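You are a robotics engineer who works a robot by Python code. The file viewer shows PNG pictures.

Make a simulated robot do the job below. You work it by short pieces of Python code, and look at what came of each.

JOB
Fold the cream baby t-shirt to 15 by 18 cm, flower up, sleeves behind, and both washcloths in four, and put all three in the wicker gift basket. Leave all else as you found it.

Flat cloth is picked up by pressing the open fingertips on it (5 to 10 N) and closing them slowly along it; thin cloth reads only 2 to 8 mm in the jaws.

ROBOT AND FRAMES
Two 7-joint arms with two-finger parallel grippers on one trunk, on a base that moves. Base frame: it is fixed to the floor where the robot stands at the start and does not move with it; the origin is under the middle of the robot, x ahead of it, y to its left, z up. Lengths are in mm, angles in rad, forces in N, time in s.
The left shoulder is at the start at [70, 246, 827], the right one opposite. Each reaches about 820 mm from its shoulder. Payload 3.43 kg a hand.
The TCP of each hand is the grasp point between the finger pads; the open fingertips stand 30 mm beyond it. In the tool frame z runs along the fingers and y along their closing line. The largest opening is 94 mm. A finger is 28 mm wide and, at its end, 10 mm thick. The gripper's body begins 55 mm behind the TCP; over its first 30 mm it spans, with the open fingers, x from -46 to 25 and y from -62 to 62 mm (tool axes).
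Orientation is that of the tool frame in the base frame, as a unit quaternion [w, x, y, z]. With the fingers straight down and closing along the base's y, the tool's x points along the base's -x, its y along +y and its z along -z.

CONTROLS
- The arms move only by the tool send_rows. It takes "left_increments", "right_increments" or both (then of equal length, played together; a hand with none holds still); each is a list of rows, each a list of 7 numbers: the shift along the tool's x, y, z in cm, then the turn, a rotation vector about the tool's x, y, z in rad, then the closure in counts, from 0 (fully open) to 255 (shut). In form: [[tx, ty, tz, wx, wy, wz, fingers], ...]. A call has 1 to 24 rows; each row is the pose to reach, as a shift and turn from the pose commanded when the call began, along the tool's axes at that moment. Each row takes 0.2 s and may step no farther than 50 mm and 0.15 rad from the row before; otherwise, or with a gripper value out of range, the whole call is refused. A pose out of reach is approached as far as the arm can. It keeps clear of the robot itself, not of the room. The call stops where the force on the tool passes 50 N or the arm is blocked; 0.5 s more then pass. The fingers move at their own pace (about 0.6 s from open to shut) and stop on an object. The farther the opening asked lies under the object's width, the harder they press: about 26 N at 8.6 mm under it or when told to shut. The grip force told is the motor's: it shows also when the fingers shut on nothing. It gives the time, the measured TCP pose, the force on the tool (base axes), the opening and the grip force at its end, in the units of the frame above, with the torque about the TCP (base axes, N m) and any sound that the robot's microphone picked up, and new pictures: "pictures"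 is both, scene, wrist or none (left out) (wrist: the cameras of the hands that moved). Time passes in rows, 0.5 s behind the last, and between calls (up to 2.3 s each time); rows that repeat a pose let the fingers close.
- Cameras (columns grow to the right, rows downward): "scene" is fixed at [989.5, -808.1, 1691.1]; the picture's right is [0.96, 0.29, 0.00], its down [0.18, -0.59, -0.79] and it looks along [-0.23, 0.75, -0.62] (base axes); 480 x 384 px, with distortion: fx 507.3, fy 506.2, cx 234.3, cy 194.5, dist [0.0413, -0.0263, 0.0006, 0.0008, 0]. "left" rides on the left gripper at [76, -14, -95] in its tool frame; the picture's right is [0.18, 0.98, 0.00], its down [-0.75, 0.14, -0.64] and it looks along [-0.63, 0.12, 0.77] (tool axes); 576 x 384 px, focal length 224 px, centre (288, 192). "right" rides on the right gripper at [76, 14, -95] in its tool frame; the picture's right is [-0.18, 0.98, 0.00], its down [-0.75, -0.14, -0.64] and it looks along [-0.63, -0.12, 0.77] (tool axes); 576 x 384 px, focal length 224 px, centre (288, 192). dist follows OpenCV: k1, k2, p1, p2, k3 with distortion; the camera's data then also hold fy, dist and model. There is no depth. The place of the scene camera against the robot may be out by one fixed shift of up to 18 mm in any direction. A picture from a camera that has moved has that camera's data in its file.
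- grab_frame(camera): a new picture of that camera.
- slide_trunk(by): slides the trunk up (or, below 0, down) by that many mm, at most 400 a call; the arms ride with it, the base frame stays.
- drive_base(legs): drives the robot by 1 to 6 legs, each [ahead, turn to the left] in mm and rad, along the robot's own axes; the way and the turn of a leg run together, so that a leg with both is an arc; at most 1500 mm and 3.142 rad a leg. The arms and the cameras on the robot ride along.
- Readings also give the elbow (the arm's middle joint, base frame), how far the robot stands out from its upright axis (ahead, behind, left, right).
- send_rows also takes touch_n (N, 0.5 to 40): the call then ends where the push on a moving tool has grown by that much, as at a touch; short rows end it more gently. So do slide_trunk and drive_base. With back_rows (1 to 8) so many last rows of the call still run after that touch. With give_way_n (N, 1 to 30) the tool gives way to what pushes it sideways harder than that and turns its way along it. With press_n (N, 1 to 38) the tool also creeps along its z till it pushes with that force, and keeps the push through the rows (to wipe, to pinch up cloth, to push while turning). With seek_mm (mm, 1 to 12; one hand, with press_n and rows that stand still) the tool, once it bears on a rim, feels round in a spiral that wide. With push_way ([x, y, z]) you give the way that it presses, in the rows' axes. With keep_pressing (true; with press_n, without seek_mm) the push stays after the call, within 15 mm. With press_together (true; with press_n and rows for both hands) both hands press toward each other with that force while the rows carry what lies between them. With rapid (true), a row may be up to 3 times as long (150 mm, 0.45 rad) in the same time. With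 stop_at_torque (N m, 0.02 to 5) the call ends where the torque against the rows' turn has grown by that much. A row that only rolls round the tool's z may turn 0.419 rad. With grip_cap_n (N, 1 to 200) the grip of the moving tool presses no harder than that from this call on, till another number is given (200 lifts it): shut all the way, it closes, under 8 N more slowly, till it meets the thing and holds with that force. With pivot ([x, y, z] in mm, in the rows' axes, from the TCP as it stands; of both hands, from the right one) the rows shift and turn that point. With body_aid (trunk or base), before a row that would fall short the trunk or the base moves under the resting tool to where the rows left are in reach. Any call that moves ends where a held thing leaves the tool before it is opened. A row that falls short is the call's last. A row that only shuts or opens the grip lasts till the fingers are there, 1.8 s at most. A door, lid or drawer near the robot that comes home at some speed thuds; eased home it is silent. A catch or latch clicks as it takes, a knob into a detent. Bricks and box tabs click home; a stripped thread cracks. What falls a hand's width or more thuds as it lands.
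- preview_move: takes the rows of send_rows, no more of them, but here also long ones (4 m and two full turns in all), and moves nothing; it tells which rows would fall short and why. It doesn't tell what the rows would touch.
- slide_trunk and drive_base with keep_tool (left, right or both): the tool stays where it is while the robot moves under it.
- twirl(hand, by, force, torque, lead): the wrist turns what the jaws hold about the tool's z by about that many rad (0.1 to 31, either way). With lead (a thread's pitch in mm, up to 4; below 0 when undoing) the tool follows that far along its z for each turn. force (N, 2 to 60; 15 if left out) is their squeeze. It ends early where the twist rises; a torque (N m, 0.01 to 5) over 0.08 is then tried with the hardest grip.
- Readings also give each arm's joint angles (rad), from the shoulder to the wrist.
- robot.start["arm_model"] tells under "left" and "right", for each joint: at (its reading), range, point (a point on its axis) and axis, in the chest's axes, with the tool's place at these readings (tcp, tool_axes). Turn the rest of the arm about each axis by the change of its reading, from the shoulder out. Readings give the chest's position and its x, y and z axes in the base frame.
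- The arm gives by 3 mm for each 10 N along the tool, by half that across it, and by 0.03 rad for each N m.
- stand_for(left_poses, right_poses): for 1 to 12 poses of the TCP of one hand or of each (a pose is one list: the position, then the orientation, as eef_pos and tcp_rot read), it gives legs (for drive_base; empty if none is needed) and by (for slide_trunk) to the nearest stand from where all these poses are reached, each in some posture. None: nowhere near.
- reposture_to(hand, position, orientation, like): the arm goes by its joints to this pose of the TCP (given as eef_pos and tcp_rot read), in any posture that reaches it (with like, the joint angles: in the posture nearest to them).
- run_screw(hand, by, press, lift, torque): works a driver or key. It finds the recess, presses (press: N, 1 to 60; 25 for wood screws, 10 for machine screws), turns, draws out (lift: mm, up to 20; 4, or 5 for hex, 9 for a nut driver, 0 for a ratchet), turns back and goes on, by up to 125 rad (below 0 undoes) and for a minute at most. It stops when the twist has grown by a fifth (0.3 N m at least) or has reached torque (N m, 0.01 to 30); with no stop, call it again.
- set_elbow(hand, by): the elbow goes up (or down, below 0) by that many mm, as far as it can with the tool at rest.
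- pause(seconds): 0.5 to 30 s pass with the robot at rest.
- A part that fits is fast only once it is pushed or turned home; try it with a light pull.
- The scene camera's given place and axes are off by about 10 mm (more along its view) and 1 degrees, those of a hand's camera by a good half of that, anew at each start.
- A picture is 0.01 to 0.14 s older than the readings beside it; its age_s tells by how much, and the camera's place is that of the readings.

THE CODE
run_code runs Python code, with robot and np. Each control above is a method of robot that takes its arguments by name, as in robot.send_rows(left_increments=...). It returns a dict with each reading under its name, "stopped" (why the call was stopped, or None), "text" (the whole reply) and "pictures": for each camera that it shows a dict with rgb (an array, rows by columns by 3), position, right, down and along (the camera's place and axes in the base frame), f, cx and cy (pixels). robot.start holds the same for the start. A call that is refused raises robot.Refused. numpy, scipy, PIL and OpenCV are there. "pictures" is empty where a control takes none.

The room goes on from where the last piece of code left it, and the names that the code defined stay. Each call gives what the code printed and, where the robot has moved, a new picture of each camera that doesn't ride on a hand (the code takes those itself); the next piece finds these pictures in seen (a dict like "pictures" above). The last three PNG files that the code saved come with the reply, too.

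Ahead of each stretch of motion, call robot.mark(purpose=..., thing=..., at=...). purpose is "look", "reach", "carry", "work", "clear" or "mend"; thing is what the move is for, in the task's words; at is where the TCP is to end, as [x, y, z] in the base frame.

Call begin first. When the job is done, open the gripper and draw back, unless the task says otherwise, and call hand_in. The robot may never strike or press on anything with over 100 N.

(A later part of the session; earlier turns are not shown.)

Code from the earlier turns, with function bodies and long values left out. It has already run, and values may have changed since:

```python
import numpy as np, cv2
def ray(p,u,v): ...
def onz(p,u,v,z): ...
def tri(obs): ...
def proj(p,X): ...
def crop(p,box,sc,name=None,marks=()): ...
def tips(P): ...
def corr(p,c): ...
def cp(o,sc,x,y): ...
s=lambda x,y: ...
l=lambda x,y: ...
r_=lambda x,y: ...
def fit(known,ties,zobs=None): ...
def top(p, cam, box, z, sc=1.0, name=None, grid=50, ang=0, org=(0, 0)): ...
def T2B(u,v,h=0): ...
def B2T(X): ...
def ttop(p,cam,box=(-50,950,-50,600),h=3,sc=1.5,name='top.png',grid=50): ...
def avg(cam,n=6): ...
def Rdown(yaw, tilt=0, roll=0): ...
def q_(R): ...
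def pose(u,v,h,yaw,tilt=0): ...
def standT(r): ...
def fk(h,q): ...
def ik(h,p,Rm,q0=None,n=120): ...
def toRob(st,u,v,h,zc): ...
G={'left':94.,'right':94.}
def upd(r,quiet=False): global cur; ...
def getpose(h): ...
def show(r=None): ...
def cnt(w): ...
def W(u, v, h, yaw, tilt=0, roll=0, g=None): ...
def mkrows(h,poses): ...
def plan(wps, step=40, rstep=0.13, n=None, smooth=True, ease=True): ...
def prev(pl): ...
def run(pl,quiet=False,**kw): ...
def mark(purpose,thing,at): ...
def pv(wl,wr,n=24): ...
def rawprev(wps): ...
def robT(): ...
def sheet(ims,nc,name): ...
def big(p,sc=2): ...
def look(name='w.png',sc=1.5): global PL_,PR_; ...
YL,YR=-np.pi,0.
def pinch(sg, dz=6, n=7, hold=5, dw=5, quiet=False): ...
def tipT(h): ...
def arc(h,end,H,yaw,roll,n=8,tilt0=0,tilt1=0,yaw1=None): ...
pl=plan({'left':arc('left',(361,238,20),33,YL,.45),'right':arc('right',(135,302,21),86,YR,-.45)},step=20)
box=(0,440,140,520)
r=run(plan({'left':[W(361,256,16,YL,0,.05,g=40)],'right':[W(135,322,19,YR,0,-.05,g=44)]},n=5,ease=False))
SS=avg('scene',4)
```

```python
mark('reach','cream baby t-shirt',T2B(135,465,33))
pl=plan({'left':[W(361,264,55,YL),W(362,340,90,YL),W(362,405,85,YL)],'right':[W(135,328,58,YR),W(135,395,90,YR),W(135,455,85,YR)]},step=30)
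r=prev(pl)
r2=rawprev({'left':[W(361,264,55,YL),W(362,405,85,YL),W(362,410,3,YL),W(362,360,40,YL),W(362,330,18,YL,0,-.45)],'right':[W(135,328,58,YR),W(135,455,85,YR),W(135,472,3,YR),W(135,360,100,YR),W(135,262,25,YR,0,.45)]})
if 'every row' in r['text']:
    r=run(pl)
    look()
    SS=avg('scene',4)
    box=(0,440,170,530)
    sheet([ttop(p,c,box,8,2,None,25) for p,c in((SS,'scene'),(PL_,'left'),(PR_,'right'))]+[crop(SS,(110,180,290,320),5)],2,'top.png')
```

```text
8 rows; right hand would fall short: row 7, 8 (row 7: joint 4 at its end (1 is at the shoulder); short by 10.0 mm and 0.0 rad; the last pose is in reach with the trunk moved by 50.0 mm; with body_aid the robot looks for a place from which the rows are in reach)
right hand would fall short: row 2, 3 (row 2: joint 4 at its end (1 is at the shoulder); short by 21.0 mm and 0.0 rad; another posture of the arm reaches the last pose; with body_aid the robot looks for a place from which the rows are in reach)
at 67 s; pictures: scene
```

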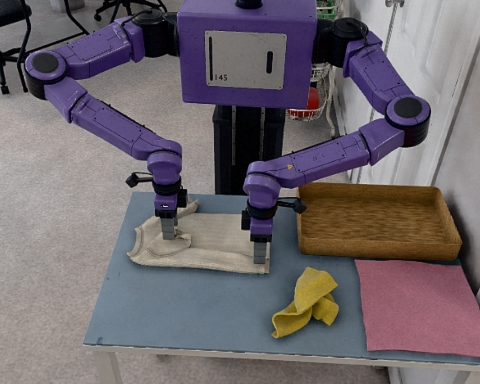

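```python
r=upd(robot.slide_trunk(by=62))
pl=plan({'left':[W(362,405,80,YL)],'right':[W(135,455,80,YR)]},step=32)
r=prev(pl)
r2=rawprev({'left':[W(362,405,80,YL),W(362,410,3,YL),W(362,360,40,YL),W(362,330,18,YL,0,-.45)],'right':[W(135,455,80,YR),W(135,472,3,YR),W(135,360,100,YR),W(135,262,25,YR,0,.45)]})
if 'every row' in r['text']:
    r=run(pl)
    look()
    SS=avg('scene',4)
    box=(0,440,170,530)
    sheet([ttop(p,c,box,8,2,None,25) for p,c in((SS,'scene'),(PL_,'left'),(PR_,'right'))]+[crop(SS,(110,180,290,320),5)],2,'top.png')
```

```text
stopped: None t 68.5 
 left: tip(T) [361.  255.3  77. ] F [-0.8, 0.0, -0.1] w 40.3 g 0.1 elbow(T) [666. 370. 395.] q [1.35, 0.53, 1.36, 1.76, -1.44, -1.52, 0.22]
 right: tip(T) [135.5 322.   80.1] F [0.1, -0.5, -0.5] w 43.6 g 0.1 elbow(T) [-146.  460.  430.] q [1.48, 0.86, 1.17, 2.08, -1.52, -1.4, 0.09]
6 rows; every row is in reach
every row is in reach
stopped: None t 70.4 
 left: tip(T) [362.3 404.7  80.8] F [0.1, -0.7, -0.1] w 40.3 g 0.1 elbow(T) [683. 377. 398.] q [1.36, 0.6, 1.23, 2.2, -1.54, -1.57, 0.64]
 right: tip(T) [134.7 454.9  80.5] F [-0.1, -1.1, -0.5] w 43.6 g 0.0 elbow(T) [-175.  497.  424.] q [1.44, 1.01, 1.03, 2.46, -1.71, -1.47, 0.37]
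["left joints allow a turn about the tool's z of: [3.491, -2.269]", "right joints allow a turn about the tool's z of: [2.618, -3.316]"]
at 70 s; pictures: scene, w.png, top.png
```

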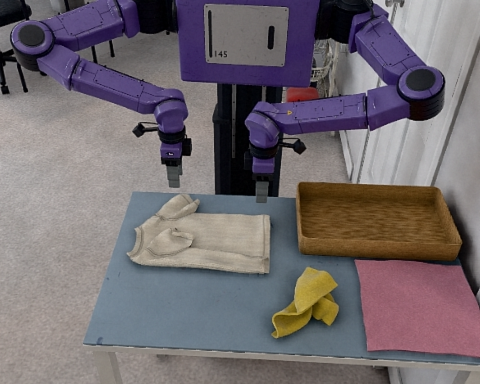

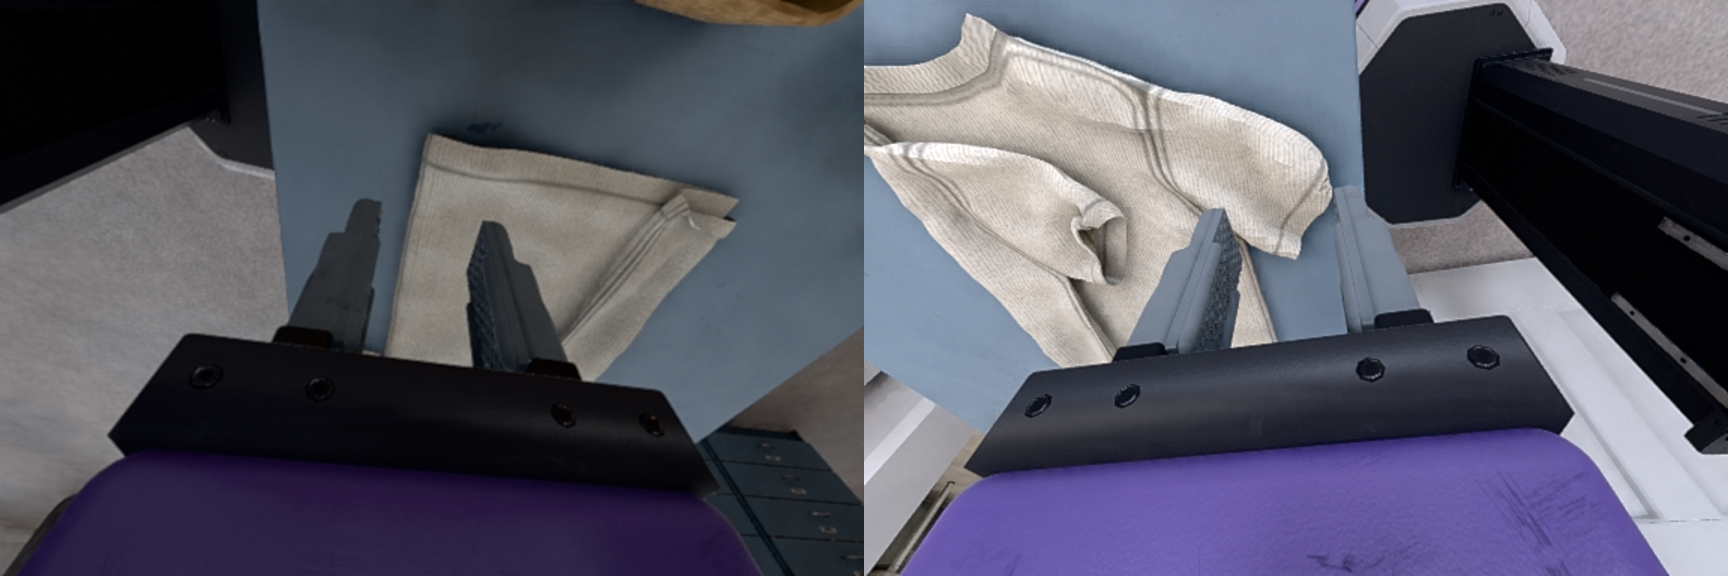

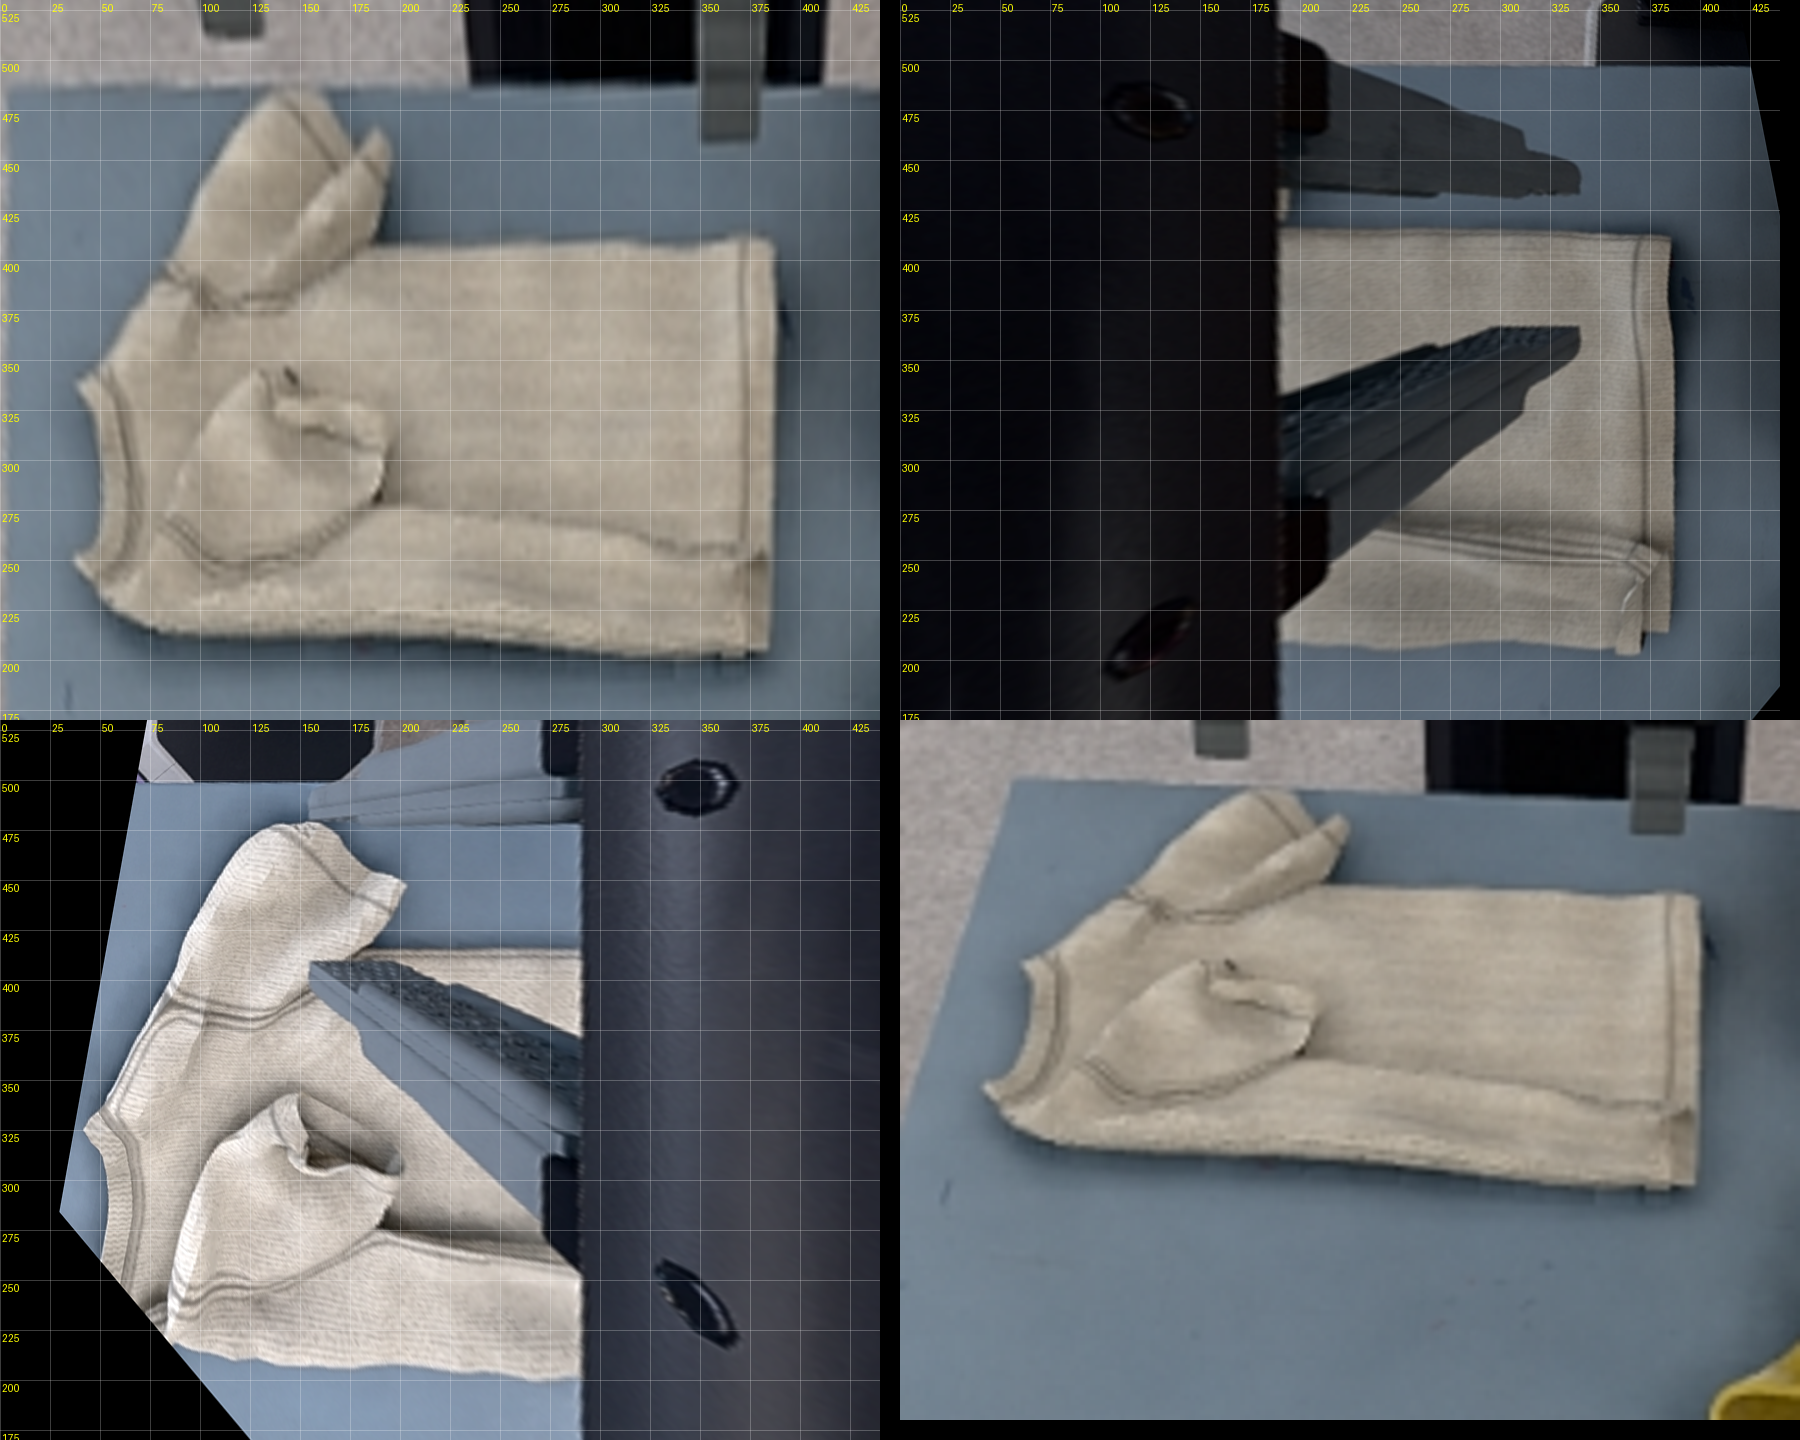

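```python
r=run(plan({'left':[W(362,408,40,YL),W(362,408,12,YL)],'right':[W(146,465,42,YR,g=42),W(146,465,12,YR)]},step=28),quiet=True)
r=pinch({'left':1,'right':-1})
look()
```

```text
stopped: None t 75.2 
 left: tip(T) [362.3 393.3   4.3] F [-0.4, 1.6, 6.1] w 2.5 g 25.8 elbow(T) [669. 384. 357.] q [1.21, 0.54, 1.18, 2.0, -1.71, -1.43, 0.52]
 right: tip(T) [146.2 448.5   3.2] F [-1.3, 2.1, 6.5] w 4.3 g 6.4 elbow(T) [-146.  470.  388.] q [1.3, 0.84, 0.98, 2.24, -1.9, -1.31, 0.36]
at 75 s; pictures: scene, w.png
```

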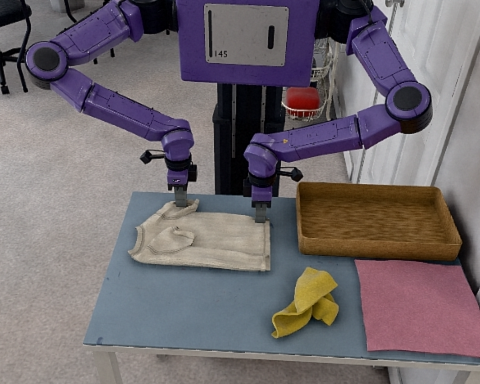

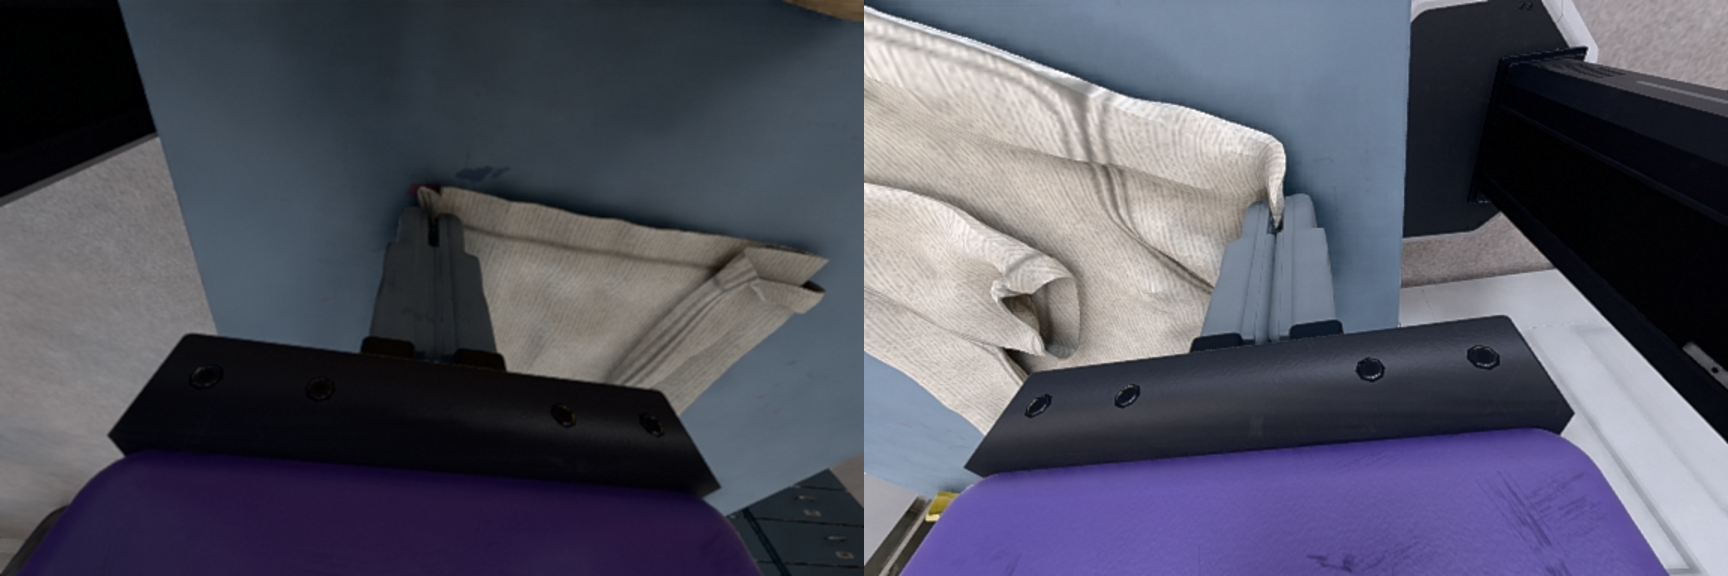

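```python
SS0=SS;SS=avg('scene',4);box=(0,440,170,530)
sheet([ttop(p,c,box,8,2,None,25) for p,c in((SS0,'scene'),(SS,'scene'),(PL_,'left'),(PR_,'right'))],2,'top.png')
```

```text
at 75 s; pictures: top.png
```

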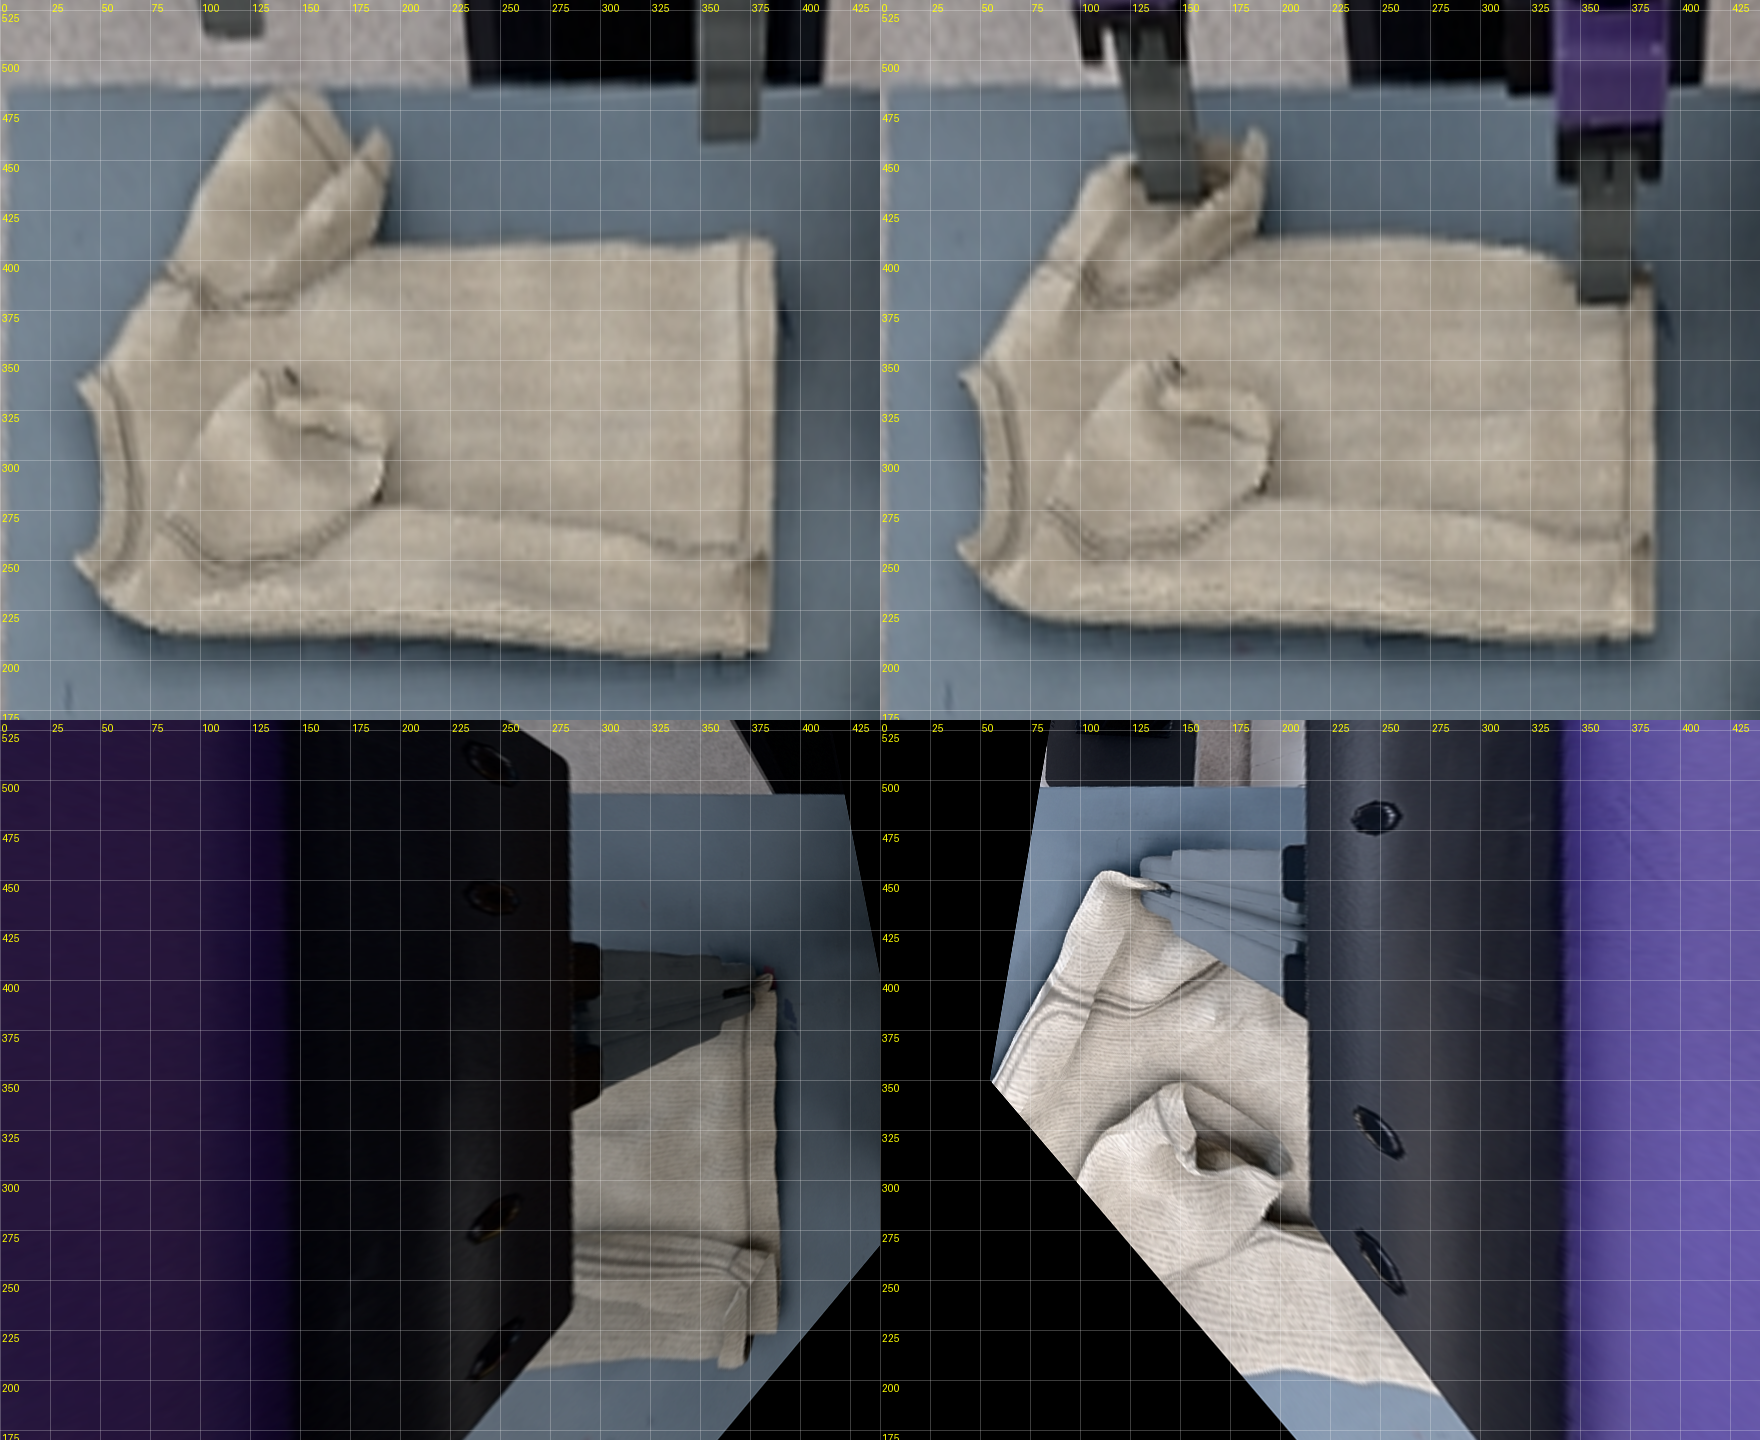

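```python
mark('work','cream baby t-shirt',T2B(146,272,57))
pl=plan({'left':arc('left',(362,324,19),35,YL,-.4),'right':arc('right',(144,283,28),76,YR,.4)},step=20)
r=prev(pl)
if 'every row' in r['text']:
    r=run(pl)
    look()
    SS=avg('scene',4)
    sheet([ttop(p,c,box,10,2,None,25) for p,c in((SS,'scene'),(PL_,'left'),(PR_,'right'))]+[crop(SS,(110,180,290,320),5)],2,'top.png')
```

```text
15 rows; every row is in reach
stopped: None t 78.6 
 left: tip(T) [361.8 322.   16.8] F [1.9, -0.6, -0.1] w 2.5 g 26.3 elbow(T) [637. 370. 360.] q [1.23, 0.43, 1.32, 1.48, -1.02, -1.58, -0.02]
 right: tip(T) [143.1 281.9  25.2] F [0.2, -0.3, 0.2] w 4.3 g 5.9 elbow(T) [-62. 404. 394.] q [1.36, 0.49, 1.18, 1.37, -0.88, -1.59, -0.33]
["left joints allow a turn about the tool's z of: [3.142, -4.014]", "right joints allow a turn about the tool's z of: [4.363, -2.793]"]
at 79 s; pictures: scene, w.png, top.png
```

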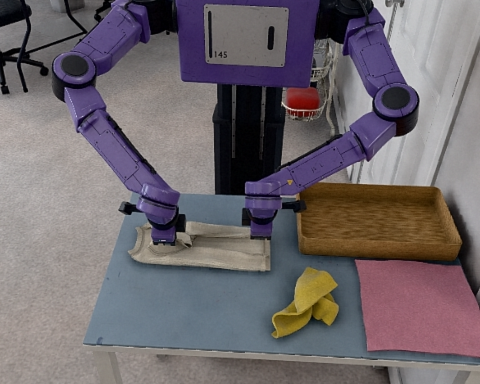

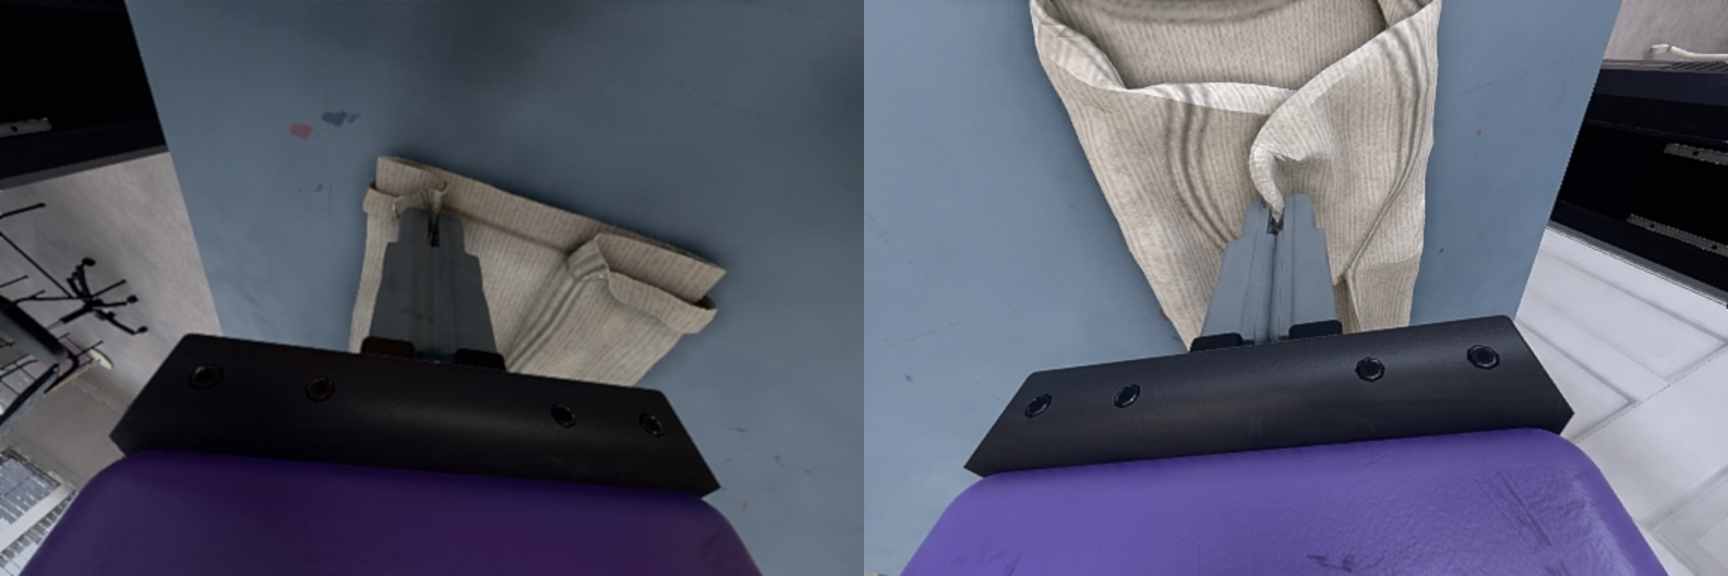

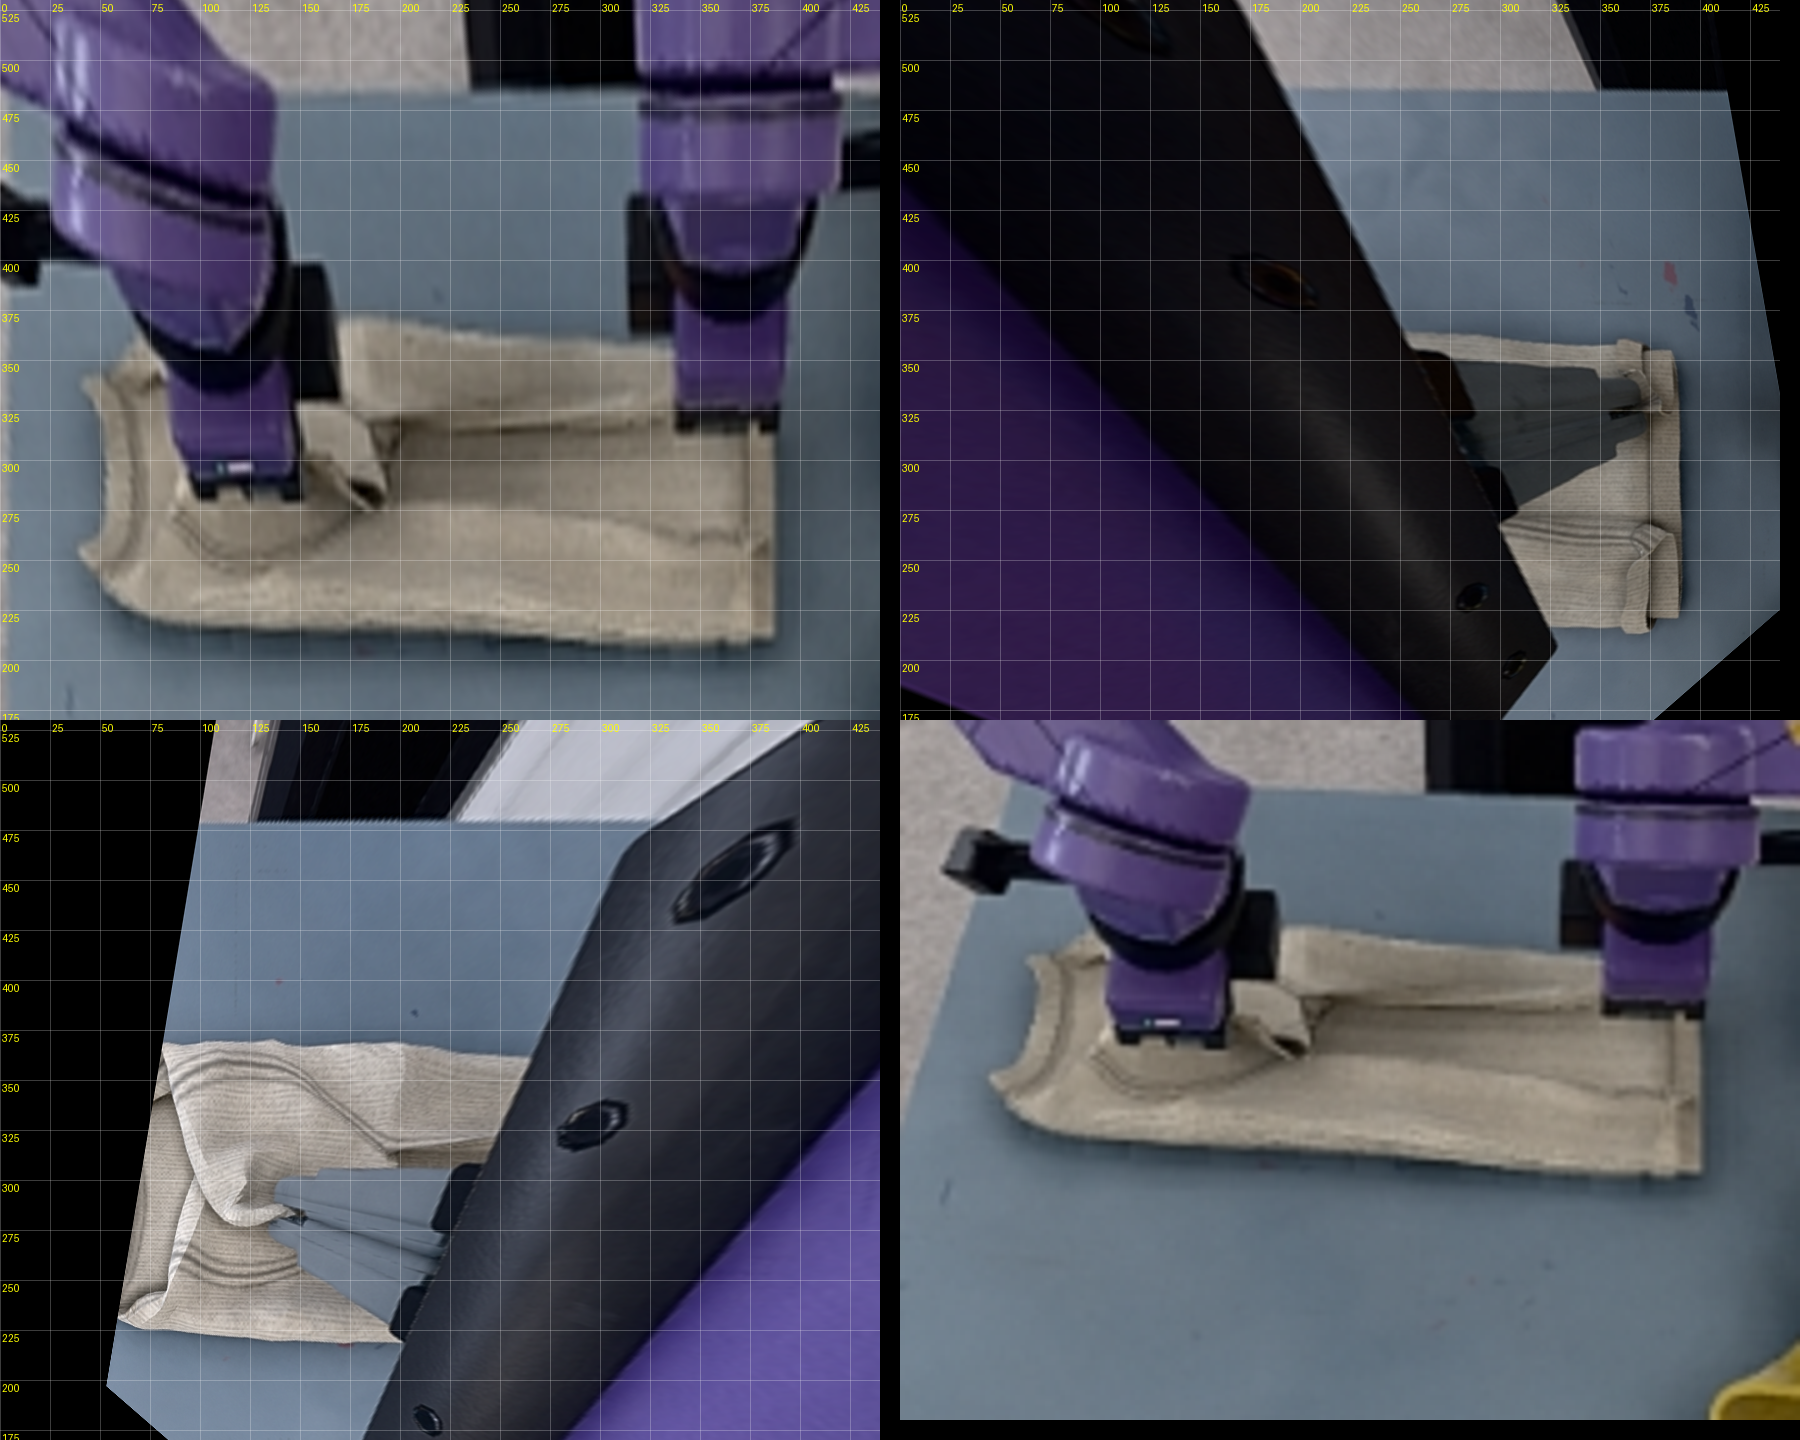

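```python
mark('clear','cream baby t-shirt',T2B(144,256,100))
r=run(plan({'left':[W(362,305,17,YL,0,-.05,g=40)],'right':[W(143,262,25,YR,0,.05,g=44)]},n=5,ease=False),quiet=True)
r=run(plan({'left':[W(362,300,45,YL),W(366,305,80,YL+.3,g=42)],'right':[W(143,256,50,YR),W(150,250,85,YR+.3,g=42)]},step=25,rstep=.14))
YN,YF=-np.pi/2,np.pi/2
def halfprev(tl=.12,rl=0,ue=92):
    seq=[(373,80,0),(373,3,0),(354,3,0),(320,95,.25),(222,135,.5),(125,105,.75),(ue,35,1),(ue-20,35,.3)]
    return rawprev({'left':[W(373,334,80,YN,tl)]+[W(u,334+(373-u)*.03,h,YN,tl,rl*f) for u,h,f in seq],'right':[W(200,230,85,YF,tl)]+[W(u,238+(373-u)*.03,h,YF,tl,-rl*f) for u,h,f in seq]})
halfprev(.12,0);halfprev(.2,0)
look()
SS=avg('scene',4)
sheet([ttop(p,c,box,10,2,None,25) for p,c in((SS,'scene'),(PL_,'left'),(PR_,'right'))]+[crop(SS,(110,180,290,320),5)],2,'top.png')
```

```text
stopped: None t 81.9 
 left: tip(T) [366.1 305.2  80.2] F [-0.2, -0.7, 0.1] w 40.3 g 0.0 elbow(T) [678. 372. 409.] q [1.4, 0.58, 1.28, 1.91, -1.41, -1.5, 0.61]
 right: tip(T) [150.3 250.5  85. ] F [-0.3, -0.1, -0.8] w 41.0 g 0.1 elbow(T) [-107.  424.  434.] q [1.5, 0.68, 1.21, 1.76, -1.31, -1.4, -0.4]
["left joints allow a turn about the tool's z of: [3.665, -2.443]", "right joints allow a turn about the tool's z of: [4.712, -2.618]"]
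left hand would fall short: row 8, 9 (row 8: the arm would meet the robot's body; short by 6.0 mm and 0.0 rad; no clear posture reaches the last pose from here; it does with the tool turned by [-0.07, 0.244, -0.035] rad about the base axes; with body_aid the robot looks for a place from which the rows are in reach)
left hand would fall short: row 8, 9 (row 8: the arm would meet the robot's body; short by 4.0 mm and 0.0 rad; no clear posture reaches the last pose from here; it does with the tool turned by [-0.07, 0.244, -0.052] rad about the base axes; with body_aid the robot looks for a place from which the rows are in reach)
at 82 s; pictures: scene, w.png, top.png
```

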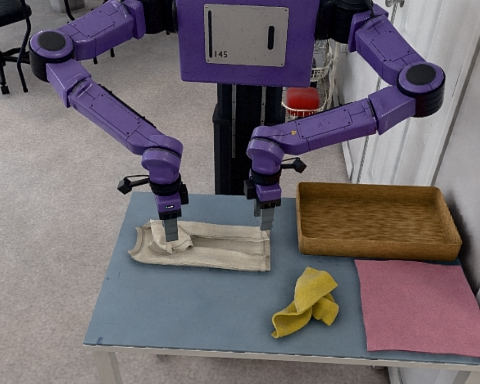

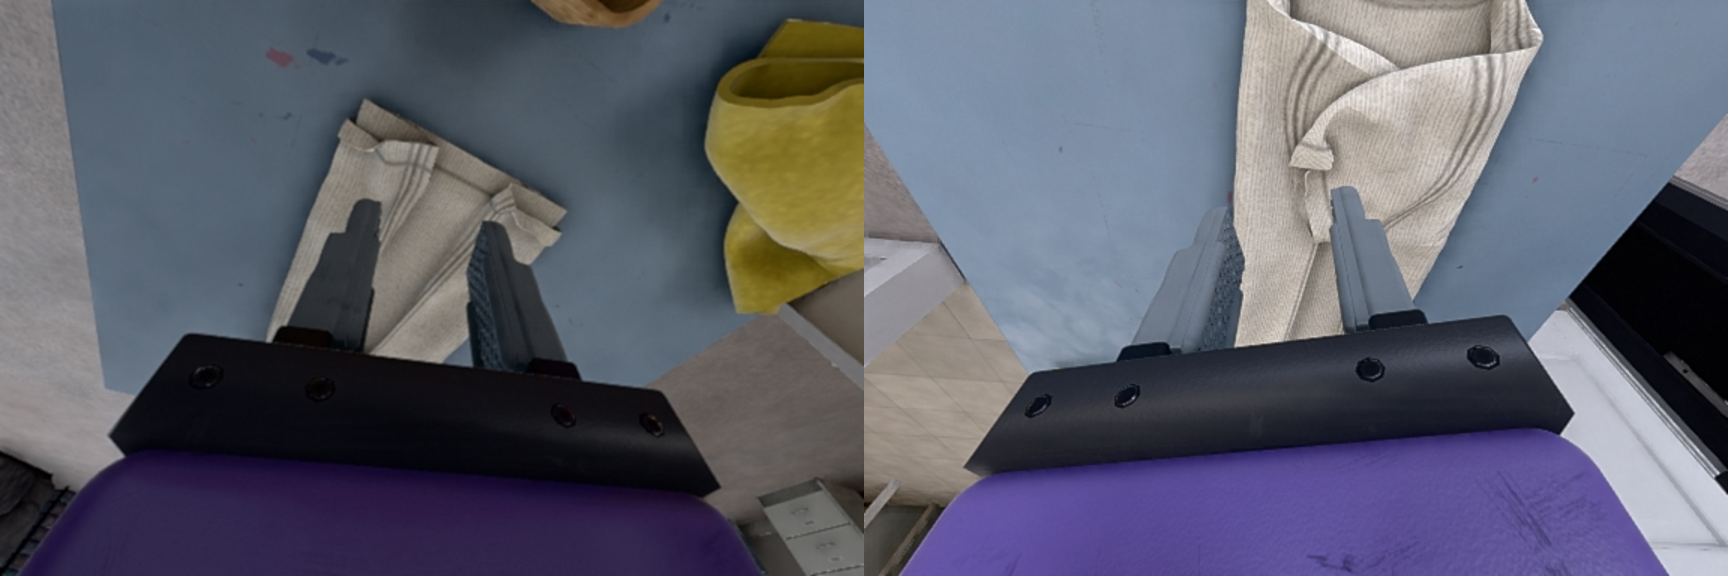

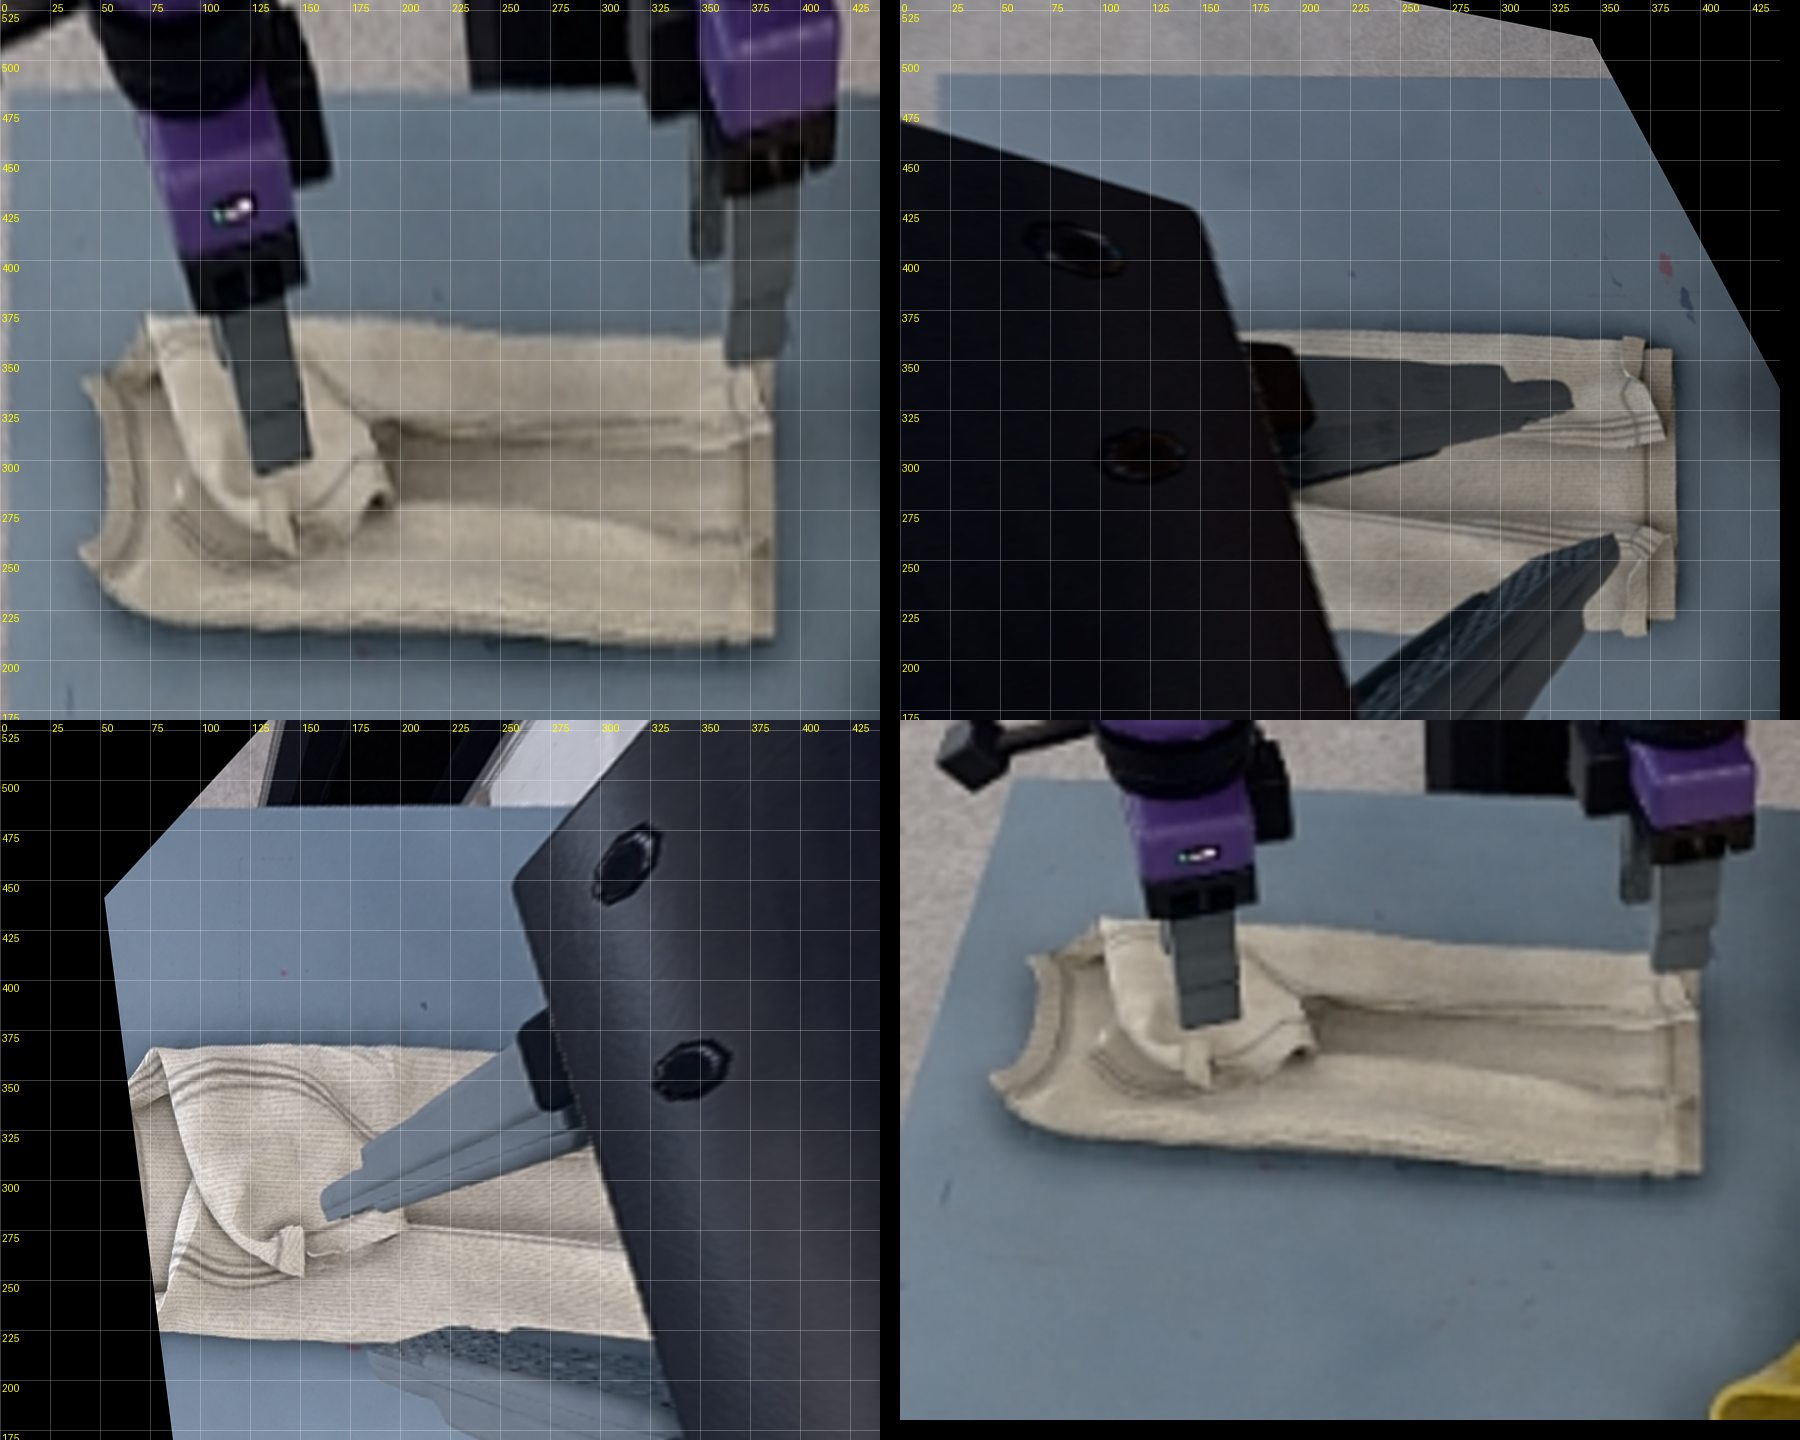

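```python
mark('reach','cream baby t-shirt',T2B(373,334,33))
r=upd(robot.drive_base(legs=[[0,-0.07]]));print(robT())
halfprev(.12,0);halfprev(.12,.2);halfprev(.18,0)
```

```text
stopped: None t 83.2 
 left: tip(T) [336.9 302.5  80.5] F [-0.2, -0.2, 0.5] w 40.3 g 0.1 elbow(T) [653. 348. 409.] q [1.4, 0.58, 1.28, 1.91, -1.41, -1.5, 0.61]
 right: tip(T) [117.6 262.8  84.7] F [0.2, -0.6, 0.4] w 41.0 g 0.0 elbow(T) [-126.  454.  434.] q [1.5, 0.68, 1.21, 1.76, -1.31, -1.4, -0.4]
[312.1 718.2  -1.7]
every row is in reach
left hand would fall short: row 8, 9 (row 8: the arm would meet the robot's body; short by 31.0 mm and 0.017 rad; no clear posture reaches the last pose from here; it does with the base 100.0 mm ahead and 0.0 to the left and the trunk moved by -150.0; it does with the tool turned by [-0.07, 0.244, -0.035] rad about the base axes; with body_aid the robot looks for a place from which the rows are in reach)
every row is in reach
at 83 s; pictures: scene
```

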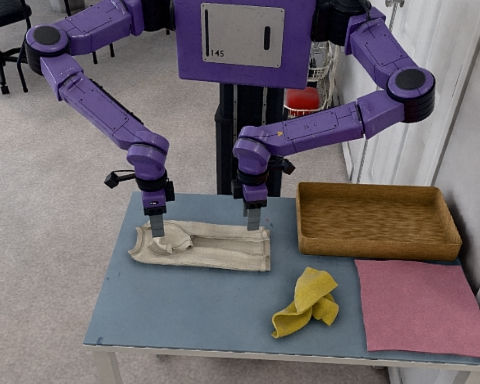

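```python
TL=.15
G['left']=G['right']=42.
pl=plan({'left':[W(360,325,85,YN-.5,.08),W(373,338,75,YN,TL),W(373,335,35,YN,TL)],
         'right':[W(240,205,95,YF-.55,.08),W(365,212,75,YF,TL),W(373,238,35,YF,TL)]},step=34)
r=prev(pl)
if 'every row' in r['text']:
    r=run(pl)
    look()
    SS=avg('scene',4)
    bx=(280,480,180,400)
    sheet([ttop(p,c,bx,8,3,None,20) for p,c in((SS,'scene'),(PL_,'left'),(PR_,'right'))],3,'top.png')
```

```text
14 rows; every row is in reach
stopped: None t 86.5 
 left: tip(T) [374.2 334.6  35. ] F [-1.2, -0.2, 0.5] w 40.3 g 0.0 elbow(T) [680. 364. 391.] q [1.33, 0.67, 1.15, 2.08, -1.8, -1.43, 2.14]
 right: tip(T) [373.9 238.2  34.8] F [-0.1, -0.2, 0.7] w 41.0 g 0.1 elbow(T) [133. 411. 362.] q [1.22, -0.26, 1.36, 0.75, -1.12, -1.6, -1.75]
["left joints allow a turn about the tool's z of: [5.236, -0.873]", "right joints allow a turn about the tool's z of: [4.887, -1.222]"]
at 87 s; pictures: scene, w.png, top.png
```

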